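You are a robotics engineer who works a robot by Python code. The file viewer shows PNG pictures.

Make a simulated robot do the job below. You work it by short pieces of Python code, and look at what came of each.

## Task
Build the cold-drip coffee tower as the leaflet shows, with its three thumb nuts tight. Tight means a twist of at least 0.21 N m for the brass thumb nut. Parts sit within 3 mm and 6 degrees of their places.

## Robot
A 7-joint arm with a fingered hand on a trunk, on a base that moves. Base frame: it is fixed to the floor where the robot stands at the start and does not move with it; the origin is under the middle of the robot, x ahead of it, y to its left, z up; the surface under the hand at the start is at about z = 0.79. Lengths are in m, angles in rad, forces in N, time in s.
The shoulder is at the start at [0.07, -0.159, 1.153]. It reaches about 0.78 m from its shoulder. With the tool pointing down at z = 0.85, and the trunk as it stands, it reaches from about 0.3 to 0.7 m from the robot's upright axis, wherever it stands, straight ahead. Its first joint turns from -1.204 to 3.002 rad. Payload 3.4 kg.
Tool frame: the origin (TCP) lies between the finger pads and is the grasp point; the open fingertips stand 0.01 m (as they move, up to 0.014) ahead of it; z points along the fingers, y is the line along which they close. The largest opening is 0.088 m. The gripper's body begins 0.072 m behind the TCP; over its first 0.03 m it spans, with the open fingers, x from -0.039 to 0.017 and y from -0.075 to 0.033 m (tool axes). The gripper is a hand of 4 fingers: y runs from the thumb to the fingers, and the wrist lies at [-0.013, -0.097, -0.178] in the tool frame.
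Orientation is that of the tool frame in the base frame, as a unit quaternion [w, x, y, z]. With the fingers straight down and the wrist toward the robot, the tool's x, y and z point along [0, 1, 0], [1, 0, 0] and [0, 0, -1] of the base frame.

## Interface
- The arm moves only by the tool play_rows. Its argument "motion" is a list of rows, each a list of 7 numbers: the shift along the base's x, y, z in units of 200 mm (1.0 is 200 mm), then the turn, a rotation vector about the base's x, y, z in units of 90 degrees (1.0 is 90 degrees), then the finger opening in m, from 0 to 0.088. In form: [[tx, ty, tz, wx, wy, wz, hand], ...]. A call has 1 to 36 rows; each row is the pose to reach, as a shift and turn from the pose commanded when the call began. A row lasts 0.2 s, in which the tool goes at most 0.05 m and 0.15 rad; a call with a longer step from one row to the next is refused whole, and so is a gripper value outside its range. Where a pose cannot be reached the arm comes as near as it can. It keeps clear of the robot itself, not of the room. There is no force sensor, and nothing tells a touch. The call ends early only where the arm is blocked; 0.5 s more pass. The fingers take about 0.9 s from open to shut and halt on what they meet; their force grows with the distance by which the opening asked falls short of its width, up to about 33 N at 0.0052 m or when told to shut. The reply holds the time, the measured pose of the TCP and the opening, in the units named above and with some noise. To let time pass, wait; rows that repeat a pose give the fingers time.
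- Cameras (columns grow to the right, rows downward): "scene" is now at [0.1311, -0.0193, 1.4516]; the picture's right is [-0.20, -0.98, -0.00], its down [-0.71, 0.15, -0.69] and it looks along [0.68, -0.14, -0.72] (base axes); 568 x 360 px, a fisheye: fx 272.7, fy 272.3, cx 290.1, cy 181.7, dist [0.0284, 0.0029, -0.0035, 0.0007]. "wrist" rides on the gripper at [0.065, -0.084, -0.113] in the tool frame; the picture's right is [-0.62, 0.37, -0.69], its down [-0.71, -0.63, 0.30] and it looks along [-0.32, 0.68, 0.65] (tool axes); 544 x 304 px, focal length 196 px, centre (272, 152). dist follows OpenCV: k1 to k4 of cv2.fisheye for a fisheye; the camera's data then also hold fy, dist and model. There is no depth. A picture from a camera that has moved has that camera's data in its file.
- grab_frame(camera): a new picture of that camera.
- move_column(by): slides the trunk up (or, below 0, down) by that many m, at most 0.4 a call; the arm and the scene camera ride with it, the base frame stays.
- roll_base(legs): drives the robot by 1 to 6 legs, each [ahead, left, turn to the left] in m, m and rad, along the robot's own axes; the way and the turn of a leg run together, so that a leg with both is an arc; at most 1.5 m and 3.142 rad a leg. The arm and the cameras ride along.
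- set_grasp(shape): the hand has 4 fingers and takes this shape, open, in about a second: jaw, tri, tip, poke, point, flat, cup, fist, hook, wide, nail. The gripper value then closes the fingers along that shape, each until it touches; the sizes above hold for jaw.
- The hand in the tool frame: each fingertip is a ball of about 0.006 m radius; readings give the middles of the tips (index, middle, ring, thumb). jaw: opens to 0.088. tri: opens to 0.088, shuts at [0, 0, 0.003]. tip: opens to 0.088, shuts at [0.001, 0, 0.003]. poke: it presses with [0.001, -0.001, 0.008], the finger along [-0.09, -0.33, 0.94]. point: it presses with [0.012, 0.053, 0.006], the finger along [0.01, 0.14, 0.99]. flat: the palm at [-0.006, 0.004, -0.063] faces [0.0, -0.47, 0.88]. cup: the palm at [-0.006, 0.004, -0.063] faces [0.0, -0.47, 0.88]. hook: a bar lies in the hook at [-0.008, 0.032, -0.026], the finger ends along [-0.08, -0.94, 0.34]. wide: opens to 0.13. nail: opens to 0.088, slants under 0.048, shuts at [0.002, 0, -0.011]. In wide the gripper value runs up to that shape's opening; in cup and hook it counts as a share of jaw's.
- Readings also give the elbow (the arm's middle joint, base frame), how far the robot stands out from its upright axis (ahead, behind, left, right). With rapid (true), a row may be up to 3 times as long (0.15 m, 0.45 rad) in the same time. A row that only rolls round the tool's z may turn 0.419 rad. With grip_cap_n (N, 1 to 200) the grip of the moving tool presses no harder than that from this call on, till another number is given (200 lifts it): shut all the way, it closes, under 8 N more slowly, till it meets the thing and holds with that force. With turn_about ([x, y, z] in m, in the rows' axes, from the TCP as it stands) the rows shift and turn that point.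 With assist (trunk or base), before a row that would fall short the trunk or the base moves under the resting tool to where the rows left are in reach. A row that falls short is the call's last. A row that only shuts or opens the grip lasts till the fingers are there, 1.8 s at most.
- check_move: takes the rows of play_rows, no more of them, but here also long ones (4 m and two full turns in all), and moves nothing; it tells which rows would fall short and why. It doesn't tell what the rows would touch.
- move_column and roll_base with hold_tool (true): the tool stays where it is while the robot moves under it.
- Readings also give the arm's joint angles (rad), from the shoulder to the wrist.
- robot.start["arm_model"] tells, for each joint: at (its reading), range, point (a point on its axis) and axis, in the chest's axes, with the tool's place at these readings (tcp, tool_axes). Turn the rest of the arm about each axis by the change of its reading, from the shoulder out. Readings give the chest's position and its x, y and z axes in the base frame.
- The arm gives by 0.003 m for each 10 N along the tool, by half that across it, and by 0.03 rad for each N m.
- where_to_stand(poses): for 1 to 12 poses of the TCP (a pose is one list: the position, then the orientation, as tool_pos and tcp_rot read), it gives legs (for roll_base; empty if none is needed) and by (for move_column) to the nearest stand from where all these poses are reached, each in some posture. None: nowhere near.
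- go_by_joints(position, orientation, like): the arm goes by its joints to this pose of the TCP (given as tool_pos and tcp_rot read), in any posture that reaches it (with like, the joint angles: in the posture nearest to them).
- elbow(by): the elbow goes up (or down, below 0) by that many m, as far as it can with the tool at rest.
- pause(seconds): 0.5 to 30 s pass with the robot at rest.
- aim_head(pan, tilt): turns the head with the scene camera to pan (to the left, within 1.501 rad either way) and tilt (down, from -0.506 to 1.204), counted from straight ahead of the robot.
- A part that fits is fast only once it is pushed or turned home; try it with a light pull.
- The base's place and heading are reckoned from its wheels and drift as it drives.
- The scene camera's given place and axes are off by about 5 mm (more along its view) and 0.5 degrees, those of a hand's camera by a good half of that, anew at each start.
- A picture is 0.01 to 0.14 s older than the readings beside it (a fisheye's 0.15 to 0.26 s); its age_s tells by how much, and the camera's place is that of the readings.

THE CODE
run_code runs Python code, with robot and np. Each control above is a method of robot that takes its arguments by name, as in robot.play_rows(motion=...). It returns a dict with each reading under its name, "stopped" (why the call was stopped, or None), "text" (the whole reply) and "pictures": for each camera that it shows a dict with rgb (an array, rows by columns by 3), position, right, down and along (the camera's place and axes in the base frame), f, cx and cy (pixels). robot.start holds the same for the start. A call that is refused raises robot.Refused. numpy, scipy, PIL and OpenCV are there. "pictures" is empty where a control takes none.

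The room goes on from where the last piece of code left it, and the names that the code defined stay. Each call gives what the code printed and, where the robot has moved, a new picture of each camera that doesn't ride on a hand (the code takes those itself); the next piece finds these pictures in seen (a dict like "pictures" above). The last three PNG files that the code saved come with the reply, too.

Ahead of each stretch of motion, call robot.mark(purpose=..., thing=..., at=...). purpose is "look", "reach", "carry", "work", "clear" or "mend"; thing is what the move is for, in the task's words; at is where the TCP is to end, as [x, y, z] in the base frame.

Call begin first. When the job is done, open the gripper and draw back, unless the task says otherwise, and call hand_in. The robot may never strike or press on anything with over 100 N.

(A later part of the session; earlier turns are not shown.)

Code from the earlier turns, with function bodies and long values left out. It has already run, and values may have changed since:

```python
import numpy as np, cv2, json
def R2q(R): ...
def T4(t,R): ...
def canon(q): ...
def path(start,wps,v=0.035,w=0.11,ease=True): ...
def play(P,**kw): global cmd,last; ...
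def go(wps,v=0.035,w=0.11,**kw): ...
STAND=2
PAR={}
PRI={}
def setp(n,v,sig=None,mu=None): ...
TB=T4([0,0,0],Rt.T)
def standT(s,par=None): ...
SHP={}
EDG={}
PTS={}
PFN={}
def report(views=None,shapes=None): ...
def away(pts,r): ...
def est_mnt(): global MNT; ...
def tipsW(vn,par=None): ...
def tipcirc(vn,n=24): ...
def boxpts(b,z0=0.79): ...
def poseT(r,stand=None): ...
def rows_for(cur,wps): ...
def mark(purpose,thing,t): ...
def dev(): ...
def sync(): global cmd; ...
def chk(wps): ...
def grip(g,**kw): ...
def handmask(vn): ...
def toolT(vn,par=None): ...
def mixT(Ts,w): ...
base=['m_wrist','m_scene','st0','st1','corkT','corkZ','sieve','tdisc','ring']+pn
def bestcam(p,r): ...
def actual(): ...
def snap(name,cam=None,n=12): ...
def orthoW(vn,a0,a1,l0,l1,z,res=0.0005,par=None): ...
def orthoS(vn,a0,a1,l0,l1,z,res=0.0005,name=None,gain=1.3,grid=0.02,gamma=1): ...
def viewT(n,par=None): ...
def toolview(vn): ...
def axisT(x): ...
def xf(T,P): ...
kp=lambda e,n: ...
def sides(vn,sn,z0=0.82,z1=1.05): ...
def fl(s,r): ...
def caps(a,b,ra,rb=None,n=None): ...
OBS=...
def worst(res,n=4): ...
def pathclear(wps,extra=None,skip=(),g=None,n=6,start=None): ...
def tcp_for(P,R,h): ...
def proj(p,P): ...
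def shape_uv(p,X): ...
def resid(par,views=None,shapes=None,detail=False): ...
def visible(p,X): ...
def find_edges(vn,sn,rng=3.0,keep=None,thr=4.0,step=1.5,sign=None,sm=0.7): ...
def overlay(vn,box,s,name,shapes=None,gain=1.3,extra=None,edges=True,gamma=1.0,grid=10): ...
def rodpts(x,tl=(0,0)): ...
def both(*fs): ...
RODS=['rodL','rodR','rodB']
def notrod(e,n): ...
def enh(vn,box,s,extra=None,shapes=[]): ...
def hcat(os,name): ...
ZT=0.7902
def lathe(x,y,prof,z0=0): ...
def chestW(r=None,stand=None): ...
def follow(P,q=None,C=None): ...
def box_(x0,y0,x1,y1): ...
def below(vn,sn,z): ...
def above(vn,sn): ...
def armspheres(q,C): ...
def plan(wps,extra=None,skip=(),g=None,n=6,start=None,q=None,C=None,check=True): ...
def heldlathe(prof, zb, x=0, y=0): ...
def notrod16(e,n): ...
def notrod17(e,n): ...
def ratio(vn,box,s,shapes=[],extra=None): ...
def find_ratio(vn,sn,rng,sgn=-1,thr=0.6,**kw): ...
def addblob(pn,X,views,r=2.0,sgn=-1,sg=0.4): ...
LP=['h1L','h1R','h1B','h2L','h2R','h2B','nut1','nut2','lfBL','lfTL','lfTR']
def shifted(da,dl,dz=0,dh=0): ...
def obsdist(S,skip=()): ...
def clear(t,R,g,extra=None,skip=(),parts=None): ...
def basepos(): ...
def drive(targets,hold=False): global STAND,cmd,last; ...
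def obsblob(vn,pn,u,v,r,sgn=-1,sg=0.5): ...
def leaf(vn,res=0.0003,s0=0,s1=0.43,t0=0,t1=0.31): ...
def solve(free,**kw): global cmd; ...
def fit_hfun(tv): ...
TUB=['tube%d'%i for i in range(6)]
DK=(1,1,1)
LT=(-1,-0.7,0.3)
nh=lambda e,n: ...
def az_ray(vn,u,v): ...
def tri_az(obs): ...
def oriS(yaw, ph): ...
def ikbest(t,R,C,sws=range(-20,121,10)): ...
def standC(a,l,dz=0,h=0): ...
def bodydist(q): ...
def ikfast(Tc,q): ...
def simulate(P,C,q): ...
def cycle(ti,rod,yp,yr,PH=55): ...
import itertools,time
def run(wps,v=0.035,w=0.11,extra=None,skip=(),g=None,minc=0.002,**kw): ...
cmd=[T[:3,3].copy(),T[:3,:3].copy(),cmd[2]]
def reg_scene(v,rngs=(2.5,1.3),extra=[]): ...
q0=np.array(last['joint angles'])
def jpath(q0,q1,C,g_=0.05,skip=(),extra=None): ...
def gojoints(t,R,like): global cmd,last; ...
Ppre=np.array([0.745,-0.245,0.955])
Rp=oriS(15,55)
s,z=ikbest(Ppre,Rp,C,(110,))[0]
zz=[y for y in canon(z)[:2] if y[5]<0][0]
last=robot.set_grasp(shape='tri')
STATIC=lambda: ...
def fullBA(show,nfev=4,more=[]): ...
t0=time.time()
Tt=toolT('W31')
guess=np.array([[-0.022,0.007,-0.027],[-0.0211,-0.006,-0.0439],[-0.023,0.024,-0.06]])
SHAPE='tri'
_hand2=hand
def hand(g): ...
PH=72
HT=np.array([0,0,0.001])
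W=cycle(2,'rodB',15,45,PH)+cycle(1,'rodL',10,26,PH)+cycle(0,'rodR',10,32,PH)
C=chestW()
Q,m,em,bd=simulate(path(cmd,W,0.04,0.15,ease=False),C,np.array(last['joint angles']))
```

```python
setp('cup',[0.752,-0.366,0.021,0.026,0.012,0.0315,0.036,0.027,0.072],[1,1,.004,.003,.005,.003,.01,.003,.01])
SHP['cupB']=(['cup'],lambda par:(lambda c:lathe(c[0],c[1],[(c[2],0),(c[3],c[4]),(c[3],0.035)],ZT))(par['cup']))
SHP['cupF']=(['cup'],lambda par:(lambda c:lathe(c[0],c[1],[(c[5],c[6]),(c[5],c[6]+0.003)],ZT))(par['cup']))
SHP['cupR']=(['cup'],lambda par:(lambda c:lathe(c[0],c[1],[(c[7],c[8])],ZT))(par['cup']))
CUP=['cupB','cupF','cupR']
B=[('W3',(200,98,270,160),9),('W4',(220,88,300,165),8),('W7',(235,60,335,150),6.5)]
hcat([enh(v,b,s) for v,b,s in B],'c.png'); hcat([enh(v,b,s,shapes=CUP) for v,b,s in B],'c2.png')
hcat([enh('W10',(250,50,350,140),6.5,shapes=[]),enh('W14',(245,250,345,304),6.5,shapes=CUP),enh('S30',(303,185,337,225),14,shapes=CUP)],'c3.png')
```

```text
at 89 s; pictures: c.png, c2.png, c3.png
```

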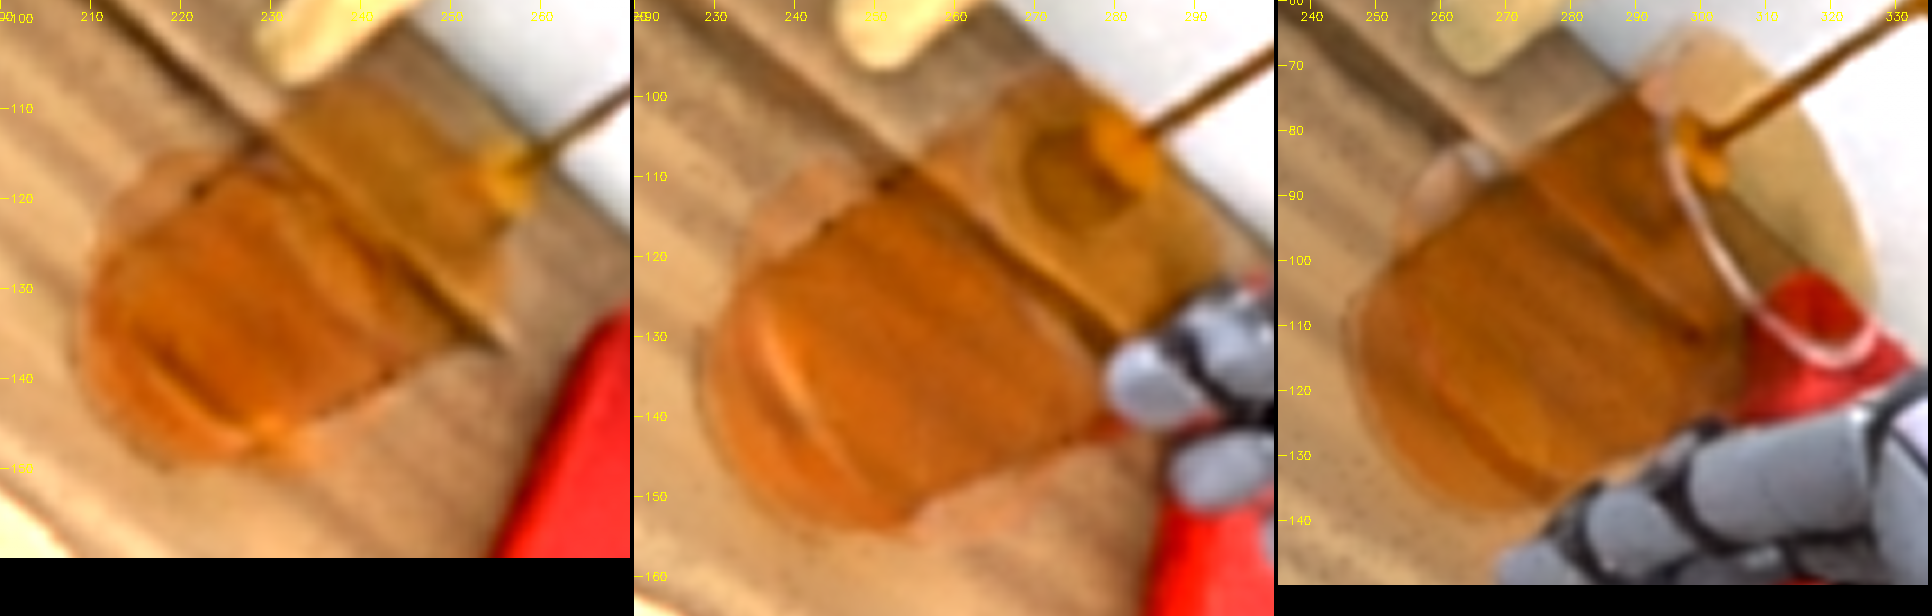

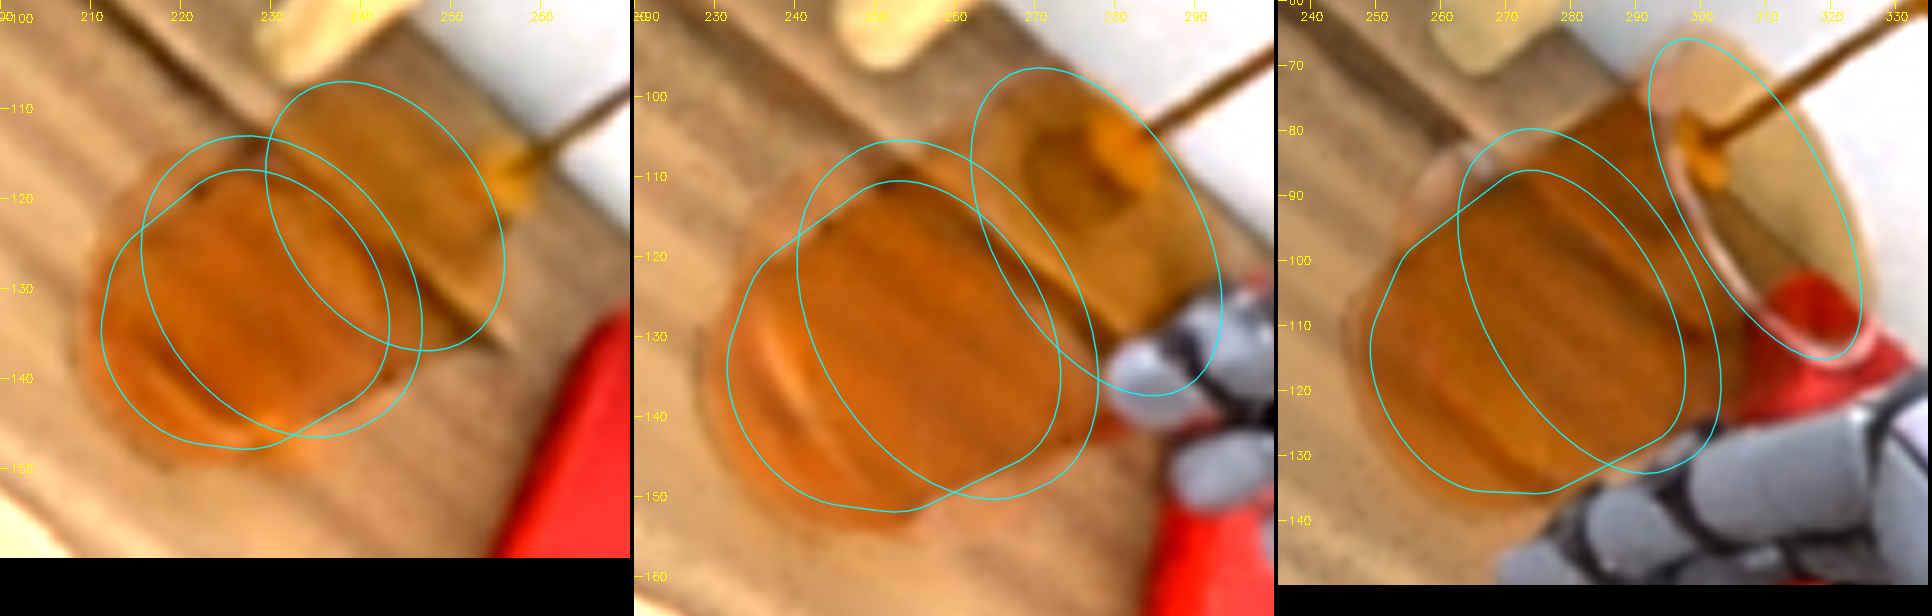

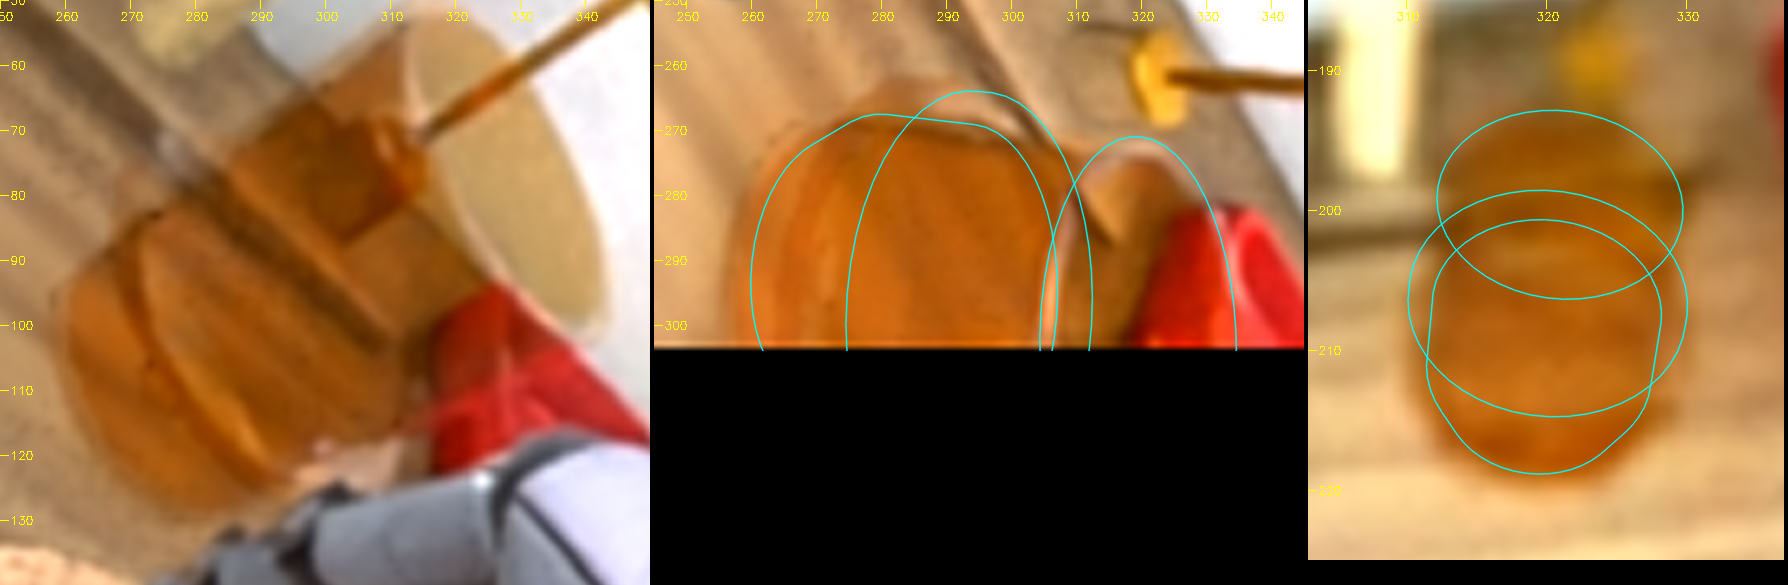

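```python
OBS['cup']=(0.751,-0.366,0.029,0.866); PH=65
T=toolT('W31'); cmd=[T[:3,3]-[0.001,0,0],T[:3,:3].copy(),0.088]
W=cycle(2,'rodB',12,48,PH)+cycle(1,'rodL',10,28,PH)+cycle(0,'rodR',10,32,PH)
Q,m,em,bd=simulate(path(cmd,W,0.04,0.15,ease=False),chestW(),np.array(last['joint angles'])); print(m.round(2),em,bd)
def hdir(yaw): return np.array([np.cos(np.radians(yaw)),np.sin(np.radians(yaw)),0])
Rp=oriS(12,PH); Pg=tcp_for([*PAR['tube2'][:2],0.904],Rp,HT)
run([(Pg-0.05*hdir(12)+[0,0,0.02],Rp,0.036),(Pg-0.022*hdir(12)+[0,0,0.003],Rp,0.032)],v=0.02)
print(last['fingertips']); snap('W32')
overlay('W32',(120,100,340,280),7,'w.png',shapes=TUB[:4],gain=1.4,extra=tipcirc('W32'));
```

```text
[0.2  0.51 0.3  0.3  0.36 0.62 0.18] 8.28500273871967e-05 0.10161073493002742
[('thumb/tube3', 13.1), ('fing/tube2', 13.9), ('thumb/tube2', 14.8), ('fing/tube1', 20.6), ('cam/cup', 29.3), ('fing/sill', 31.0)] | margin [2.   0.84 0.35 0.84 1.74 1.38 0.34] | q [ 0.9   0.44  2.21  0.87 -1.02 -0.62 -2.66] sw 121 | 
t 91.8 pos [ 0.8084 -0.2157  0.9087] err mm [-0.7 -1.7  1.3] mrad [-0. -4.  5.] open 0.0334 stopped None
  actual [ 0.8102 -0.2147  0.9085] dev mm [ 1.2 -0.8  1. ] mrad [-0.9 -1.9  3.5]
[[0.0072, 0.022, 0.0035], [-0.0074, 0.0226, 0.003], [-0.0204, -0.0062, -0.0459], [0.0001, -0.0224, 0.0021]]
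at 92 s; pictures: scene, w.png
```

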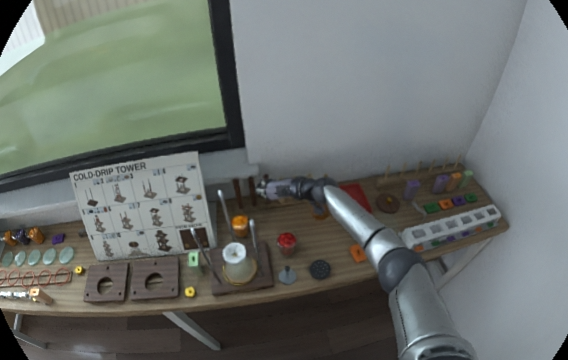

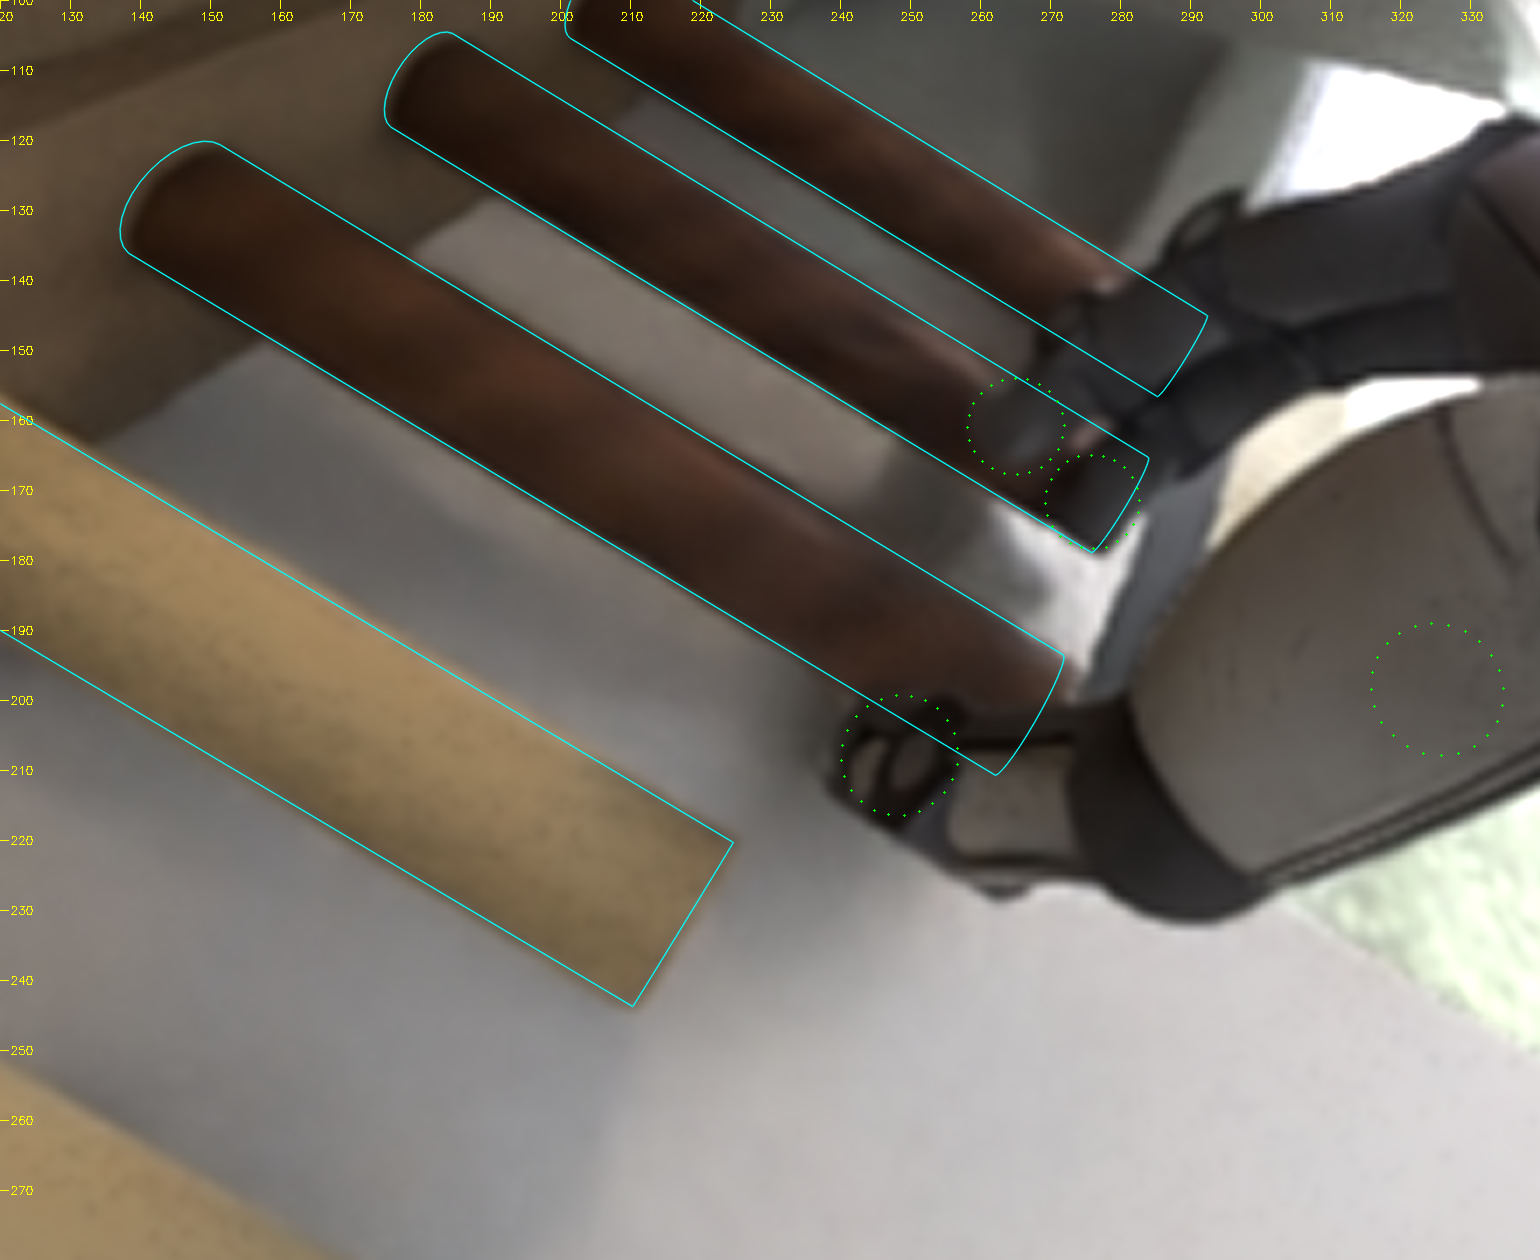

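```python
import inspect
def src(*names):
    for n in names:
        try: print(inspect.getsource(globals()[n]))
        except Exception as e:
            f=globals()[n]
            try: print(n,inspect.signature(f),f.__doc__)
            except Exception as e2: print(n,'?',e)
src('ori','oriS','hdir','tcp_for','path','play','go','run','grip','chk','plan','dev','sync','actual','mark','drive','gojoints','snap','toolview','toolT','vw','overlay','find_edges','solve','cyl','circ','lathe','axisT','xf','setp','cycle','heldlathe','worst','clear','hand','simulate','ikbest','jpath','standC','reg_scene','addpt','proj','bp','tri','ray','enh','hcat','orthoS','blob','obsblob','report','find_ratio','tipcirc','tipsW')
print(cmd)
print(OBS)
```

```text
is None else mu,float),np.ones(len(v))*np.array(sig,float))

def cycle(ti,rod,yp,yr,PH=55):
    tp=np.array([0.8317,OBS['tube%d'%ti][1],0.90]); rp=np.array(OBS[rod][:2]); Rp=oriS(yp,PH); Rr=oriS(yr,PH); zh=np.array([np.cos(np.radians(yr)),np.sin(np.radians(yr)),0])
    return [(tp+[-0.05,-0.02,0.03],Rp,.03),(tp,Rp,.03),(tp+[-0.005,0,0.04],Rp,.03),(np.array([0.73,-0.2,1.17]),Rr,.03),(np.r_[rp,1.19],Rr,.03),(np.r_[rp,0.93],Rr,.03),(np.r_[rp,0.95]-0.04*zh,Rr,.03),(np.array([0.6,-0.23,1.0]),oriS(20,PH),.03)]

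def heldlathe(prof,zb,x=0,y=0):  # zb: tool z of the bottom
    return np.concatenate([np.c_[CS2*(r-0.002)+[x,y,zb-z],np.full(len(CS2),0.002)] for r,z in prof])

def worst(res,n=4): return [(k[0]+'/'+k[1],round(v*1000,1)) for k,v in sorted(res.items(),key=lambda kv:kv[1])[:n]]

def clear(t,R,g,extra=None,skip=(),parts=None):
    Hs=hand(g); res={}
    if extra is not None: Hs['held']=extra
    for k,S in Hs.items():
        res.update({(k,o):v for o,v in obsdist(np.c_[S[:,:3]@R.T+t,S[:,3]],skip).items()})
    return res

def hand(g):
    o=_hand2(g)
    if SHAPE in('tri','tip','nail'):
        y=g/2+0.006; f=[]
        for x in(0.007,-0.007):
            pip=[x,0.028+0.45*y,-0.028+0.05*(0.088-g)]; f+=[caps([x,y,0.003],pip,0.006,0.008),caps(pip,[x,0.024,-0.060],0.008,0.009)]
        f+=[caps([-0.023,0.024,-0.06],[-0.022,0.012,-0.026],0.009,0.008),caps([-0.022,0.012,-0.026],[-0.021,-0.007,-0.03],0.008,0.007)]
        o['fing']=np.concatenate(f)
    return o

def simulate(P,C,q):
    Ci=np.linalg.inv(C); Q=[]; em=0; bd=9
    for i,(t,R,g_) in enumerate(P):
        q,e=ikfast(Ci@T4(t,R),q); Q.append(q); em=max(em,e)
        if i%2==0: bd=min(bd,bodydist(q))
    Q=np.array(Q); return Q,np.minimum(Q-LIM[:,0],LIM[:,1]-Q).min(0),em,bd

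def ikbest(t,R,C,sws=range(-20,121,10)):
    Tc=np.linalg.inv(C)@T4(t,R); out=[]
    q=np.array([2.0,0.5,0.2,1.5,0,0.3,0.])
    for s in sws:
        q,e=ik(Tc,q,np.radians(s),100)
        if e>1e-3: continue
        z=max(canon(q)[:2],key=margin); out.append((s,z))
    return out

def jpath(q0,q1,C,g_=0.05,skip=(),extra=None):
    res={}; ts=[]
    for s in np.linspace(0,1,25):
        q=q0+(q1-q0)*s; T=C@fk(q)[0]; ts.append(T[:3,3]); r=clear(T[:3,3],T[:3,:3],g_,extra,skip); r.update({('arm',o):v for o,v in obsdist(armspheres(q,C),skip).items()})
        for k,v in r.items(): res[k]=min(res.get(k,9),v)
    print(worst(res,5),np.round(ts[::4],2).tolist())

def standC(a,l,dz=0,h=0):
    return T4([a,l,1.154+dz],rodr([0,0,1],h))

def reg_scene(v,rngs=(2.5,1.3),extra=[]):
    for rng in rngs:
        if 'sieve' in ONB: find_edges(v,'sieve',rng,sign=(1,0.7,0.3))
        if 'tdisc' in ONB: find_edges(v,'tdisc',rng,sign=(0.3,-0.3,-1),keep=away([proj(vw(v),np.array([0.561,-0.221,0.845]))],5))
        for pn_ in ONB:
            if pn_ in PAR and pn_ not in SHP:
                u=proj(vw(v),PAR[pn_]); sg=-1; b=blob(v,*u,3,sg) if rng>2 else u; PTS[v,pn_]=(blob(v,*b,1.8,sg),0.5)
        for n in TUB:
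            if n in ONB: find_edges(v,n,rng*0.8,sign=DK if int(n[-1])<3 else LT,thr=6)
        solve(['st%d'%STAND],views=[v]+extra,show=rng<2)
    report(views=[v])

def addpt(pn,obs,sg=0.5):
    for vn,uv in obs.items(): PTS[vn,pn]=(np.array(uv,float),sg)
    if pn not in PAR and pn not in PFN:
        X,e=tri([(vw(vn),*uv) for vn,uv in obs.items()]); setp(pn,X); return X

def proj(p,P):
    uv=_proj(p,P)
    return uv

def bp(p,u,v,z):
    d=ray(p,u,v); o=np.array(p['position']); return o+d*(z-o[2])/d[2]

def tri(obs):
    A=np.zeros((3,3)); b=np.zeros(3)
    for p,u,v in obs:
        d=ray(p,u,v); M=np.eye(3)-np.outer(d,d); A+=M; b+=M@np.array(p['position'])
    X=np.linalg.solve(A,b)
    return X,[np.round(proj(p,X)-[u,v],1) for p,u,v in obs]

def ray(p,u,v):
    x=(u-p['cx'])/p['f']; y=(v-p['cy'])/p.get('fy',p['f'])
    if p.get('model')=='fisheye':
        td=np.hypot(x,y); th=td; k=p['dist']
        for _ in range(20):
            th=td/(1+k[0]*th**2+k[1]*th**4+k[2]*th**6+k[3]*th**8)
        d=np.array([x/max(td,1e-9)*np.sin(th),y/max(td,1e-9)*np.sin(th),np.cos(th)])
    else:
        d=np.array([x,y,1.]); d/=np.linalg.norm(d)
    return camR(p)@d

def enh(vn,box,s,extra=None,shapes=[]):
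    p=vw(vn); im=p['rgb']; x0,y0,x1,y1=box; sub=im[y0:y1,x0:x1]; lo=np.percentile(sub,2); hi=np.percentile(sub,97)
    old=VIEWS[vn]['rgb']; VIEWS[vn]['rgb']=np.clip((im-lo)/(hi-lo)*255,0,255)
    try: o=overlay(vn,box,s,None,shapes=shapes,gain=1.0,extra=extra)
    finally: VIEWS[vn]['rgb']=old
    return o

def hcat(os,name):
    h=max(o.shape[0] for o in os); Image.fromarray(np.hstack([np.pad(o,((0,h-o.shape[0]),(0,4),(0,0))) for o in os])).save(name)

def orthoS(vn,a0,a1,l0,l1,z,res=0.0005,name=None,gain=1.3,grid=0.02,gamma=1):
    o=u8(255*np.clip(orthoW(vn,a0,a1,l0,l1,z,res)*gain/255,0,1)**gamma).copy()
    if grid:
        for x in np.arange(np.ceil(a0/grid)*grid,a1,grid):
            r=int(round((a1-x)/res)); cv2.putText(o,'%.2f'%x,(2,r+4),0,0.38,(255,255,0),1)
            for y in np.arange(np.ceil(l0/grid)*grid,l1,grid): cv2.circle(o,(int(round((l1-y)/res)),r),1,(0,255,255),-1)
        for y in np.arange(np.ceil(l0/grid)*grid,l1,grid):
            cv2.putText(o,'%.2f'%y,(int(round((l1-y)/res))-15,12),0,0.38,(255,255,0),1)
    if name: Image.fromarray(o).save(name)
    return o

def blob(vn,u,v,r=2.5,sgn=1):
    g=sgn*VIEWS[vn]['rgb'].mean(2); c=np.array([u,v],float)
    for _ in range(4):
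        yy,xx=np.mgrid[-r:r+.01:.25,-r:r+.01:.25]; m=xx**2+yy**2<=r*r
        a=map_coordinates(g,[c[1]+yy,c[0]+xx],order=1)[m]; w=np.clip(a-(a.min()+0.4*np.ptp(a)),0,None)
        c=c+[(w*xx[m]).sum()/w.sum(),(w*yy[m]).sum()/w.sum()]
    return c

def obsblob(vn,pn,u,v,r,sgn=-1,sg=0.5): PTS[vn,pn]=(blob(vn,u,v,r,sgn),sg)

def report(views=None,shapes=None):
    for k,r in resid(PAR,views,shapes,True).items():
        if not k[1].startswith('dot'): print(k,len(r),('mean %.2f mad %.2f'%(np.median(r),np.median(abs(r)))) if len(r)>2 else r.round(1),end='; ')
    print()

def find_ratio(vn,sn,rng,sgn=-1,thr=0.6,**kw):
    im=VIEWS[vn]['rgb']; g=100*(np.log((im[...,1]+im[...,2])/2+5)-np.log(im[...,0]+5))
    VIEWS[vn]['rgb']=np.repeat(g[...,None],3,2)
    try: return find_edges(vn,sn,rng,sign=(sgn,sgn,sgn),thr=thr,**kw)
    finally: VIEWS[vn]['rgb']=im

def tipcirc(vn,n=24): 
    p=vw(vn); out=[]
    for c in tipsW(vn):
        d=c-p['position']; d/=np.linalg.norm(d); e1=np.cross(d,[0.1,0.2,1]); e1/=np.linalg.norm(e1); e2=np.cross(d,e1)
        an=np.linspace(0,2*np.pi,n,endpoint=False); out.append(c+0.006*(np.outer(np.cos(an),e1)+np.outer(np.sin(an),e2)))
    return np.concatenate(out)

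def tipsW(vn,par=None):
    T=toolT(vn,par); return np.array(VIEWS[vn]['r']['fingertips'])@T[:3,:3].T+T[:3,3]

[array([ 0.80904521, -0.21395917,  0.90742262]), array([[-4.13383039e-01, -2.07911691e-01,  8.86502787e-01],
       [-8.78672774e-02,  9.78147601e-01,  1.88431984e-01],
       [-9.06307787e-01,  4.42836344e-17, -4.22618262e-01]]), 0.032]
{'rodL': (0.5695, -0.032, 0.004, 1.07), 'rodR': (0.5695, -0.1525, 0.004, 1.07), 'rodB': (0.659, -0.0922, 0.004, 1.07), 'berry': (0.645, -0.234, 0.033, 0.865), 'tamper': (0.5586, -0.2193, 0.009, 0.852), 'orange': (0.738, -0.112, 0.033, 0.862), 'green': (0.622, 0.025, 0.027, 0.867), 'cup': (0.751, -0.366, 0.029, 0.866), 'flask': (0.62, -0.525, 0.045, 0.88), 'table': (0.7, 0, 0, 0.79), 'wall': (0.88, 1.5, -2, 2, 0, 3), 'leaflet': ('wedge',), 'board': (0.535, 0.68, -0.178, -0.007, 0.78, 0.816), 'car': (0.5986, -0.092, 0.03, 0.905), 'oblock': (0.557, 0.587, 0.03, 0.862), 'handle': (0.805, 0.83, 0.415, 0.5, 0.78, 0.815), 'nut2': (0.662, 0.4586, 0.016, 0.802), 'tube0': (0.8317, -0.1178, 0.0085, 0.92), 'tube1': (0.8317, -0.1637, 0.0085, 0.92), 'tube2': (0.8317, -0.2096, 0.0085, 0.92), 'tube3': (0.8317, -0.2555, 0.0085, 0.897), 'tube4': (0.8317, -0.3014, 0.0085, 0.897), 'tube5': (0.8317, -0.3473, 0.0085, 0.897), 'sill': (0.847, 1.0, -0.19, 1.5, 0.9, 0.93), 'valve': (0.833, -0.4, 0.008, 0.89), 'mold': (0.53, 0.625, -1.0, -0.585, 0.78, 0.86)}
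at 92 s; pictures: none, as the robot has not moved
```

```python
p=snap('W33'); overlay('W33',(0,0,544,304),3,'w.png',shapes=TUB,extra=tipcirc('W33'))
print(Rp.round(3),Pg,HT,PH,SHAPE,last['fingertips'],last['opening'])
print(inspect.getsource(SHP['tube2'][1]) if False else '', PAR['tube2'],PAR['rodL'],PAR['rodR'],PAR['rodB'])
print([ (k,len(v[0])) for k,v in EDG.items() if k[1].startswith('rod')])
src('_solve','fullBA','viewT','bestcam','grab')
```

```text
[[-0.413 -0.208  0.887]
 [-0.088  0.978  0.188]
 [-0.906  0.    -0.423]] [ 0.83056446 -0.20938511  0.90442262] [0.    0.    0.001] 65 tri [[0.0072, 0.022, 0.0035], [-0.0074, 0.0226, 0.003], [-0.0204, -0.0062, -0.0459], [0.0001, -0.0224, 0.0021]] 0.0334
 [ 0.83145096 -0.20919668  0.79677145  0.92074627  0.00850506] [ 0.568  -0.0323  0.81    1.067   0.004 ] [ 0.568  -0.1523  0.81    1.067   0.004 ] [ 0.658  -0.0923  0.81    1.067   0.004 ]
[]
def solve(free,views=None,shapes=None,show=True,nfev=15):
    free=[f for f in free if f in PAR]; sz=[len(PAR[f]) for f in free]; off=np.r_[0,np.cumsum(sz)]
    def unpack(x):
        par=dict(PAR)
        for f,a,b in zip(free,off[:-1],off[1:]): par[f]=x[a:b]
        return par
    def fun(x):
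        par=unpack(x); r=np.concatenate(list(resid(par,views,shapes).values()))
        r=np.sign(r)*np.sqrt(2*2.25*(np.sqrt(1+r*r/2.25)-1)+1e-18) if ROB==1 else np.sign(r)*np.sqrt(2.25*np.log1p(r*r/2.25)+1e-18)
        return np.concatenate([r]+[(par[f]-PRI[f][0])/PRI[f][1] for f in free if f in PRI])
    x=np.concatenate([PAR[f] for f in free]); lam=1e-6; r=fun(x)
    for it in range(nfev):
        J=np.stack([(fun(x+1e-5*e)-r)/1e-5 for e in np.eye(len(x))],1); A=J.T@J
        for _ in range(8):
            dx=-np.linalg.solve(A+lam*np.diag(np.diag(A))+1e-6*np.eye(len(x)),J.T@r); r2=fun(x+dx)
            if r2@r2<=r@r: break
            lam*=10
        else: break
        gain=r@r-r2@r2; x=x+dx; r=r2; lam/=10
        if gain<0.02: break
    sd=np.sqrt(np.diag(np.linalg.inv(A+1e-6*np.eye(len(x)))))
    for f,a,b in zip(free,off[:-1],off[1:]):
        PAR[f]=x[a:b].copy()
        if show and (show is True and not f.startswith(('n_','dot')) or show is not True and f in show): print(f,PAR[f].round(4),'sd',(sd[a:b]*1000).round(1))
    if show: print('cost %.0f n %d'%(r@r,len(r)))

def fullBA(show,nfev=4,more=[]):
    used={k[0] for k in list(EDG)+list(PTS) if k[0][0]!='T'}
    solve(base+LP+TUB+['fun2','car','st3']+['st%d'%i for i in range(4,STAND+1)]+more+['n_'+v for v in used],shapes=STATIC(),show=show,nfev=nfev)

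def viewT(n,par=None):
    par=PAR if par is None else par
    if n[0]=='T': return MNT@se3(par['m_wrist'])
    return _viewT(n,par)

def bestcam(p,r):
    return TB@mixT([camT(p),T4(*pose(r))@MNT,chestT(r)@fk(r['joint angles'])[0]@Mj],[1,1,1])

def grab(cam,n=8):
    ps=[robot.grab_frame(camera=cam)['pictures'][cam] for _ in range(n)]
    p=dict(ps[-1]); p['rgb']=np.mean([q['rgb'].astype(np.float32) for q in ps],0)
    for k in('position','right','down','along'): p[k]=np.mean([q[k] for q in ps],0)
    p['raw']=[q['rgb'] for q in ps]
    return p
at 92 s; pictures: w.png
```

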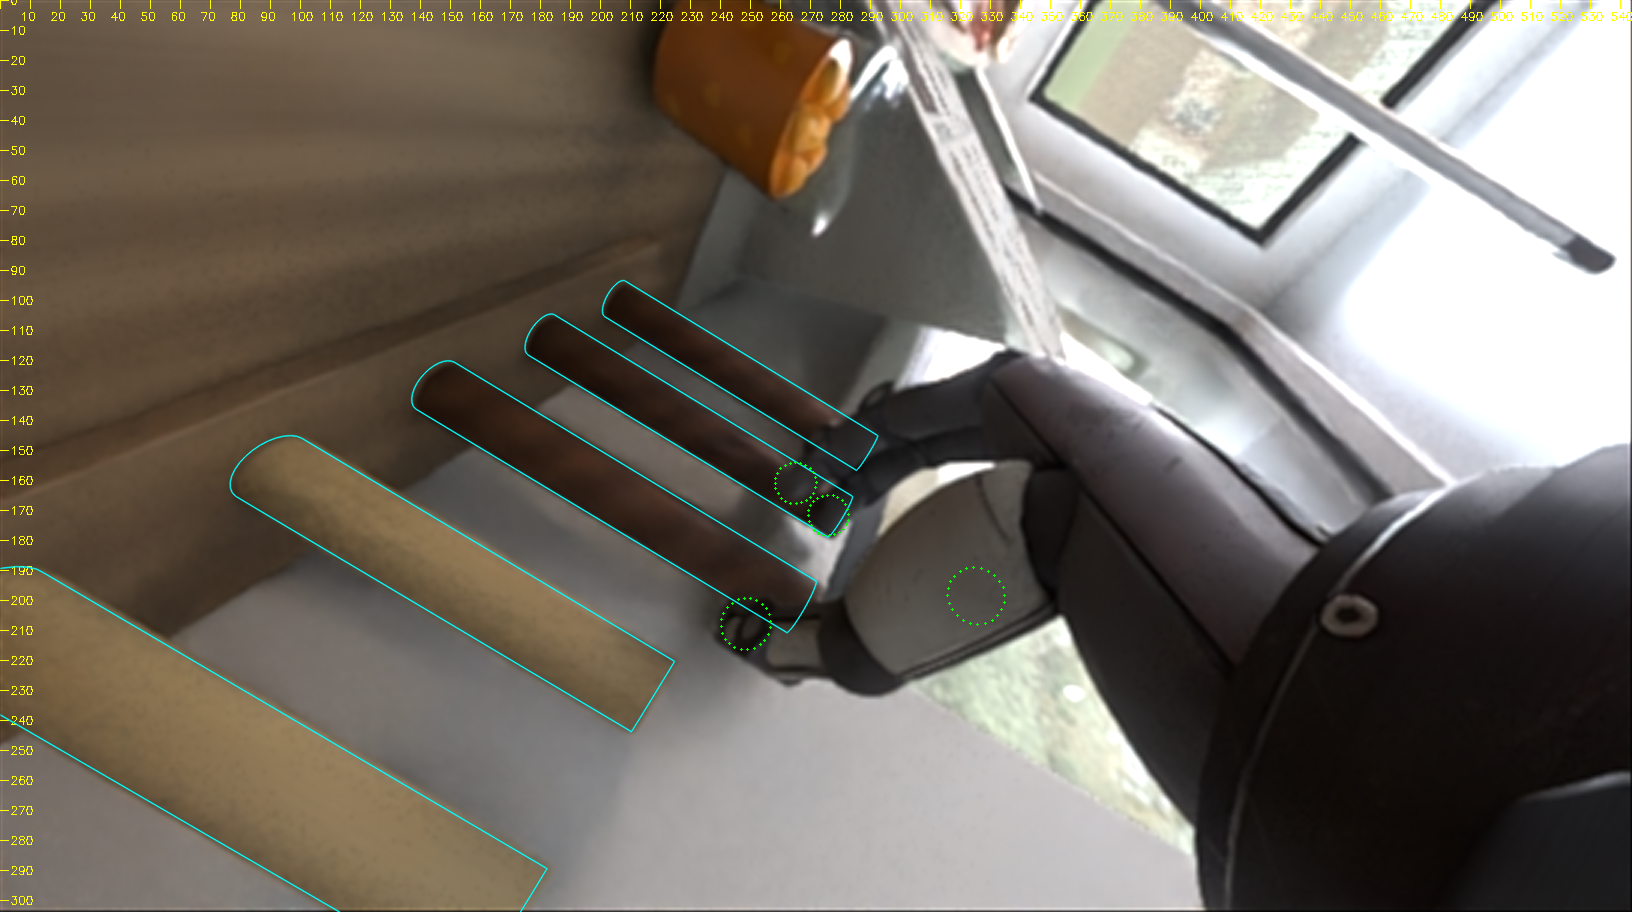

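```python
print(plan([(Pg,Rp,0.032)],skip=('tube2',)))
mark('reach','dark spacer',Pg)
go([(Pg,Rp,0.032)],v=0.015); dev()
snap('W34'); 
for rng in (2.5,1.3):
    for n in ['tube0','tube1','tube2']: find_edges('W34',n,rng,sign=DK,thr=6,keep=lambda e,n:e[:,0]<235)
    solve(['n_W34'],views=['W34'],show=False)
report(views=['W34']); print(PAR['n_W34']*1000)
T=toolT('W34'); print((np.linalg.inv(T)@np.r_[PAR['tube2'][:2],0.904,1])[:3]*1000)
overlay('W34',(120,60,420,304),5,'w.png',shapes=TUB,extra=tipcirc('W34'));
```

```text
[('fing/tube1', 6.8), ('fing/sill', 9.5), ('thumb/tube3', 9.9), ('cam/cup', 17.2), ('thumb/sill', 34.8), ('thumb/wall', 36.1)] | margin [1.98 0.71 0.32 0.57 1.87 1.3  0.21] | q [ 0.99  0.3   2.24  0.6  -0.97 -0.71 -2.8 ] sw 125 | every row is in reach
[ 0.98712406  0.30409897  2.24137684  0.60441771 -0.9665363  -0.70722136
 -2.79597203]
t 92.7 pos [ 0.8305 -0.2104  0.9026] err mm [-0.  -1.  -1.8] mrad [-0. -4.  5.] open 0.0334 stopped None
  actual [ 0.8317 -0.2093  0.9031] dev mm [ 1.1  0.1 -1.3] mrad [ 0.2 -1.9  5.2]
('W34', 'tube0') 44 mean -0.04 mad 0.09; ('W34', 'tube1') 92 mean -0.05 mad 0.08; ('W34', 'tube2') 139 mean 0.18 mad 0.19; 
[-0.20011032 -0.42953189  0.17939353  0.70468786 -0.40985923  0.08500196]
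[-1.23026204 -0.21076203 -0.74119132]
at 93 s; pictures: scene, w.png
```

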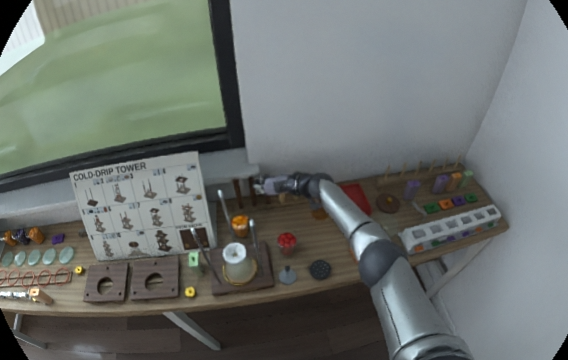

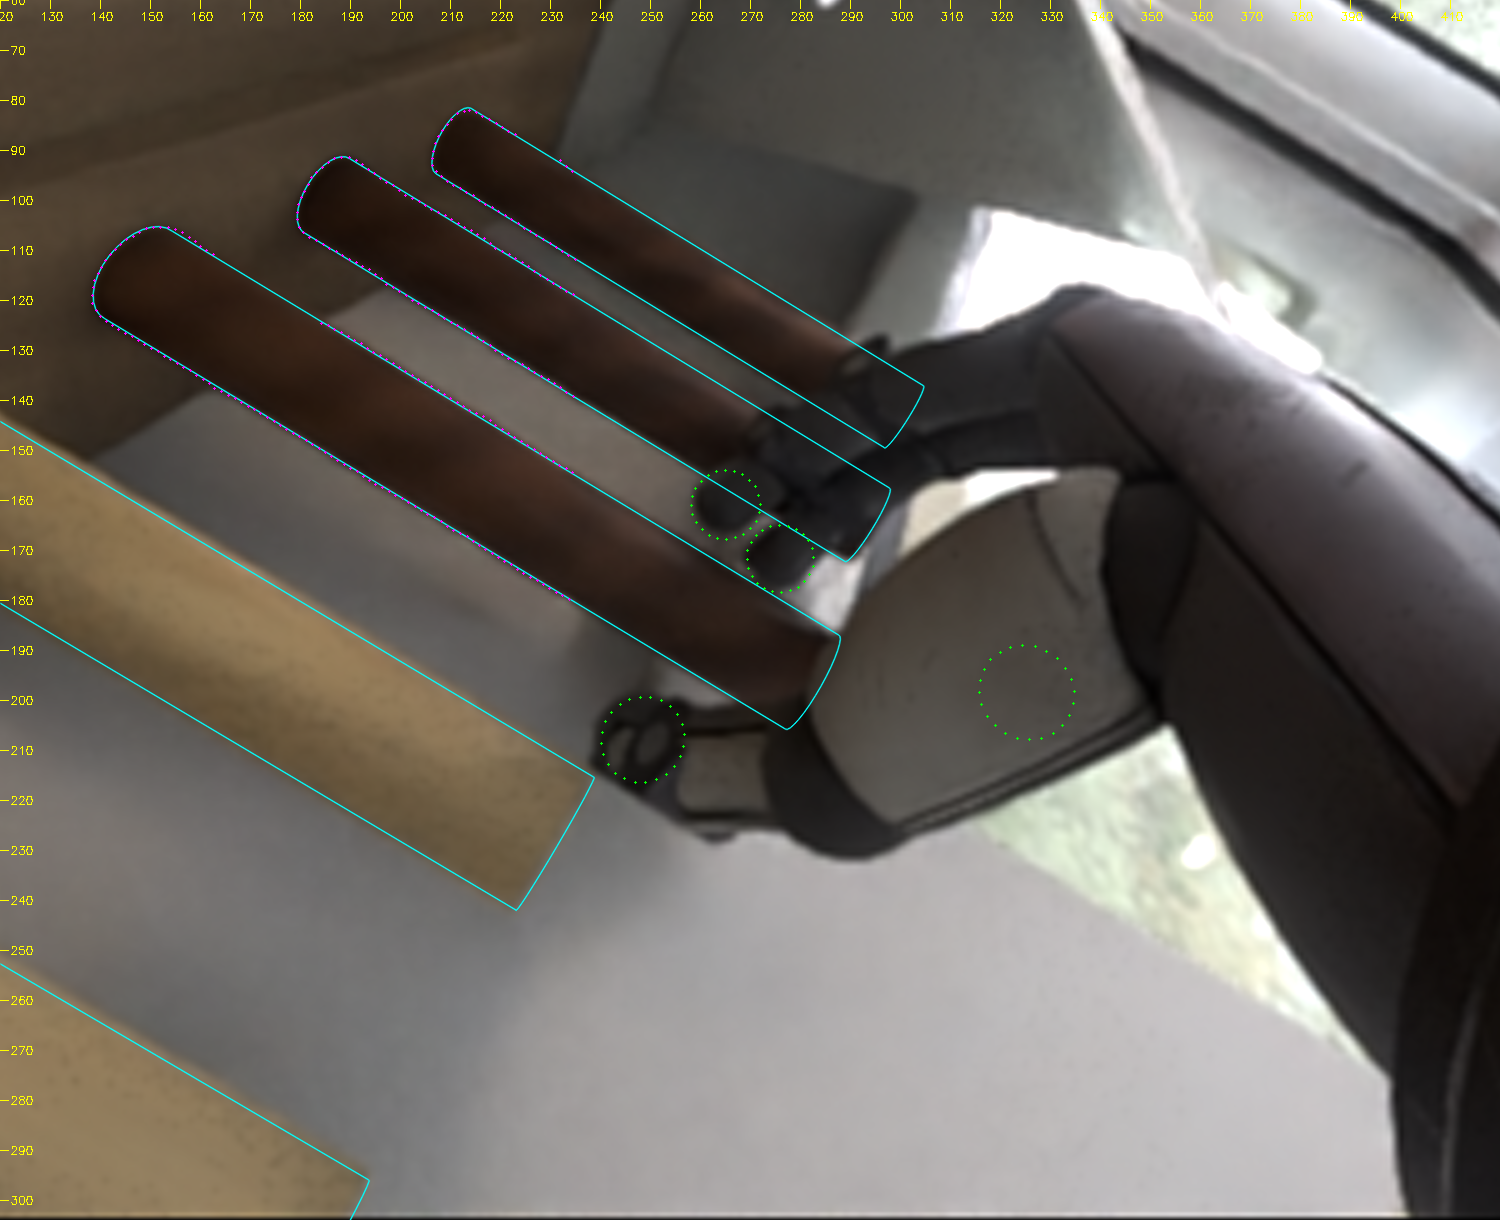

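```python
play([(Pg-0.002*hdir(12)+[0,0,0.0007],Rp,0.022)],grip_cap_n=10); grip(0.0,grip_cap_n=10); dev()
print(last['fingertips'])
snap('W35'); overlay('W35',(120,60,420,304),5,'w.png',shapes=TUB,extra=tipcirc('W35'));
```

```text
t 93.4 pos [ 0.8296 -0.2093  0.9048] err mm [ 1.   0.5 -0.3] mrad [ 2. -1.  4.] open 0.0241 stopped None
t 94.4 pos [ 0.8295 -0.2092  0.9046] err mm [ 0.9  0.6 -0.5] mrad [ 2. -1.  4.] open 0.0137 stopped None
  actual [ 0.83   -0.209   0.9044] dev mm [ 1.4  0.8 -0.7] mrad [-0.2 -1.   4.4]
[[0.0062, 0.0123, 0.0028], [-0.0074, 0.0123, 0.0038], [-0.0212, -0.0056, -0.0478], [0.0001, -0.0124, 0.002]]
at 94 s; pictures: scene, w.png
```

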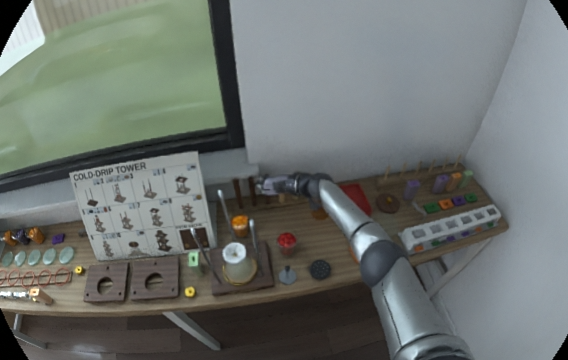

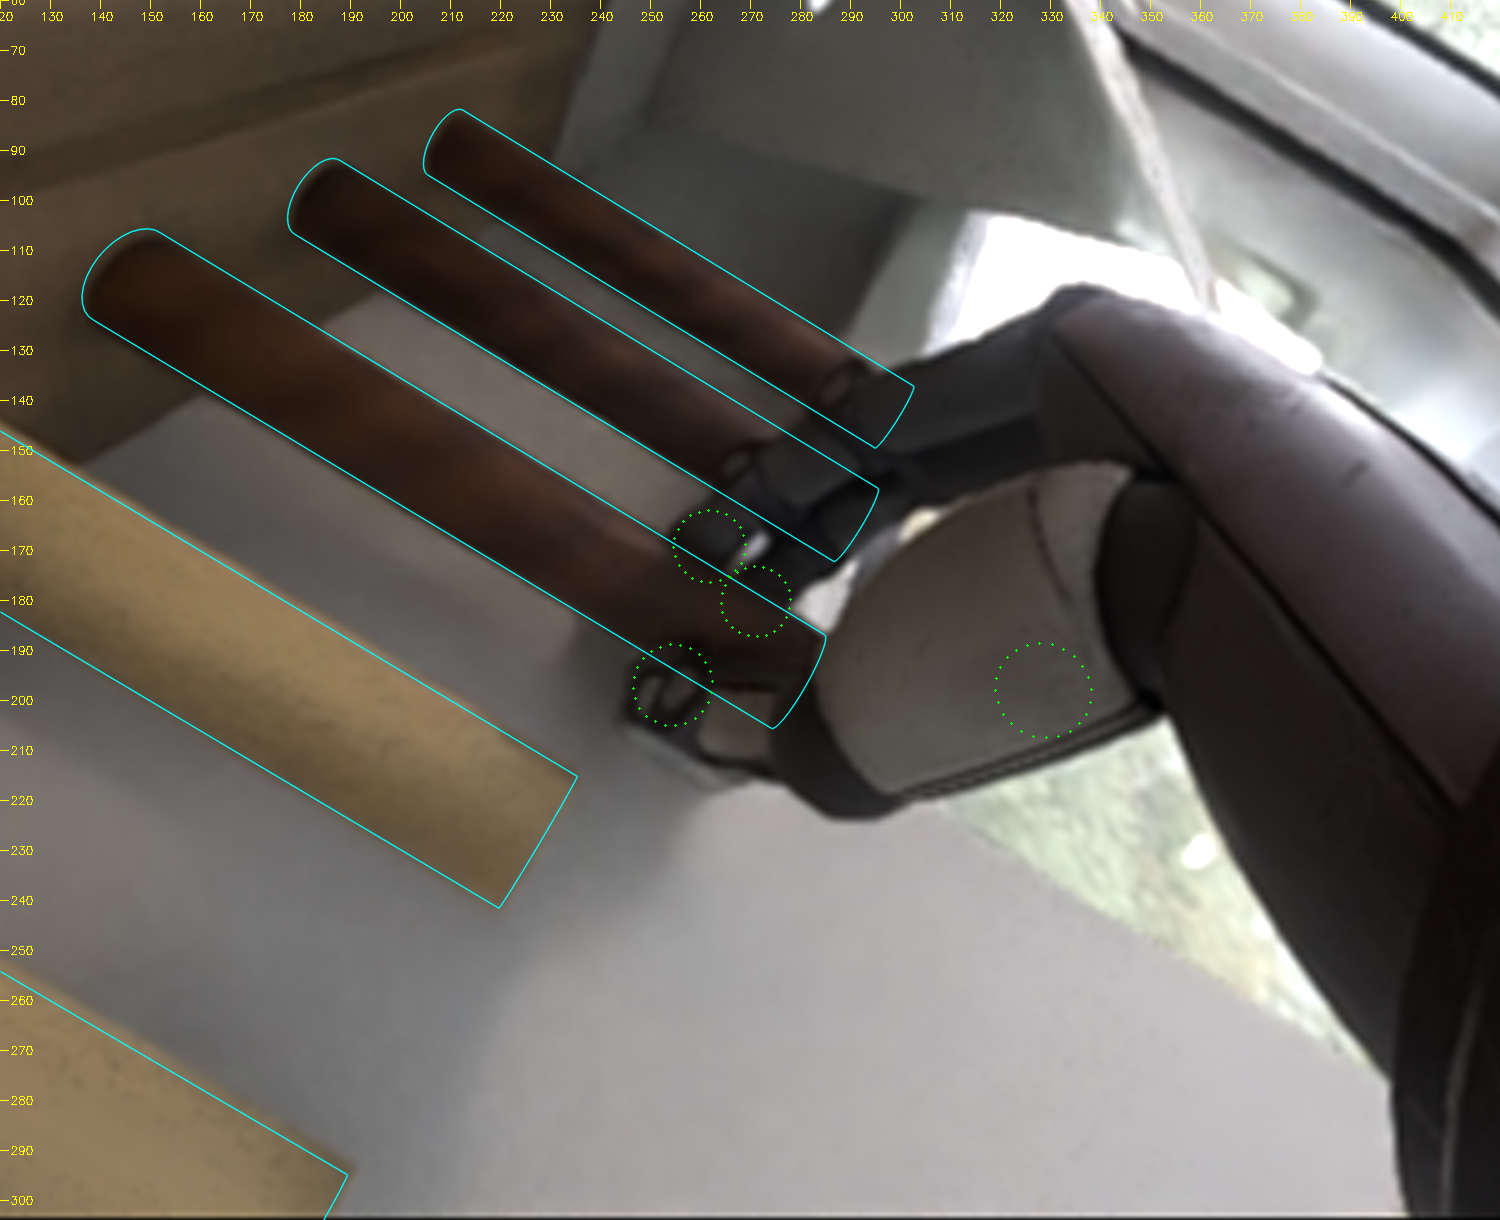

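```python
t0=cmd[0].copy(); t1=t0+[0,0,0.06]
mark('carry','dark spacer',np.r_[OBS['rodB'][:2],0.94])
run([(t1,Rp,0.0)],v=0.02,skip=('tube2',),g=0.014)
snap('W36'); overlay('W36',(0,0,544,304),3,'w.png',shapes=TUB,extra=tipcirc('W36'),gain=1.6);
```

```text
[('fing/sill', 10.6), ('fing/tube1', 13.3), ('thumb/tube3', 20.3), ('cam/cup', 22.7), ('thumb/sill', 28.0), ('thumb/wall', 39.9)] | margin [1.92 0.74 0.35 0.64 1.83 1.32 0.25] | q [ 1.05  0.46  2.13  0.89 -1.04 -0.63 -2.51] sw 117 | 
t 95.7 pos [ 0.828  -0.2084  0.9647] err mm [-0.7  1.4 -0.4] mrad [-1. -1.  5.] open 0.0127 stopped None
  actual [ 0.8288 -0.2091  0.9649] dev mm [ 0.2  0.7 -0.3] mrad [-1.8 -1.5  4.2]
at 96 s; pictures: scene, w.png
```

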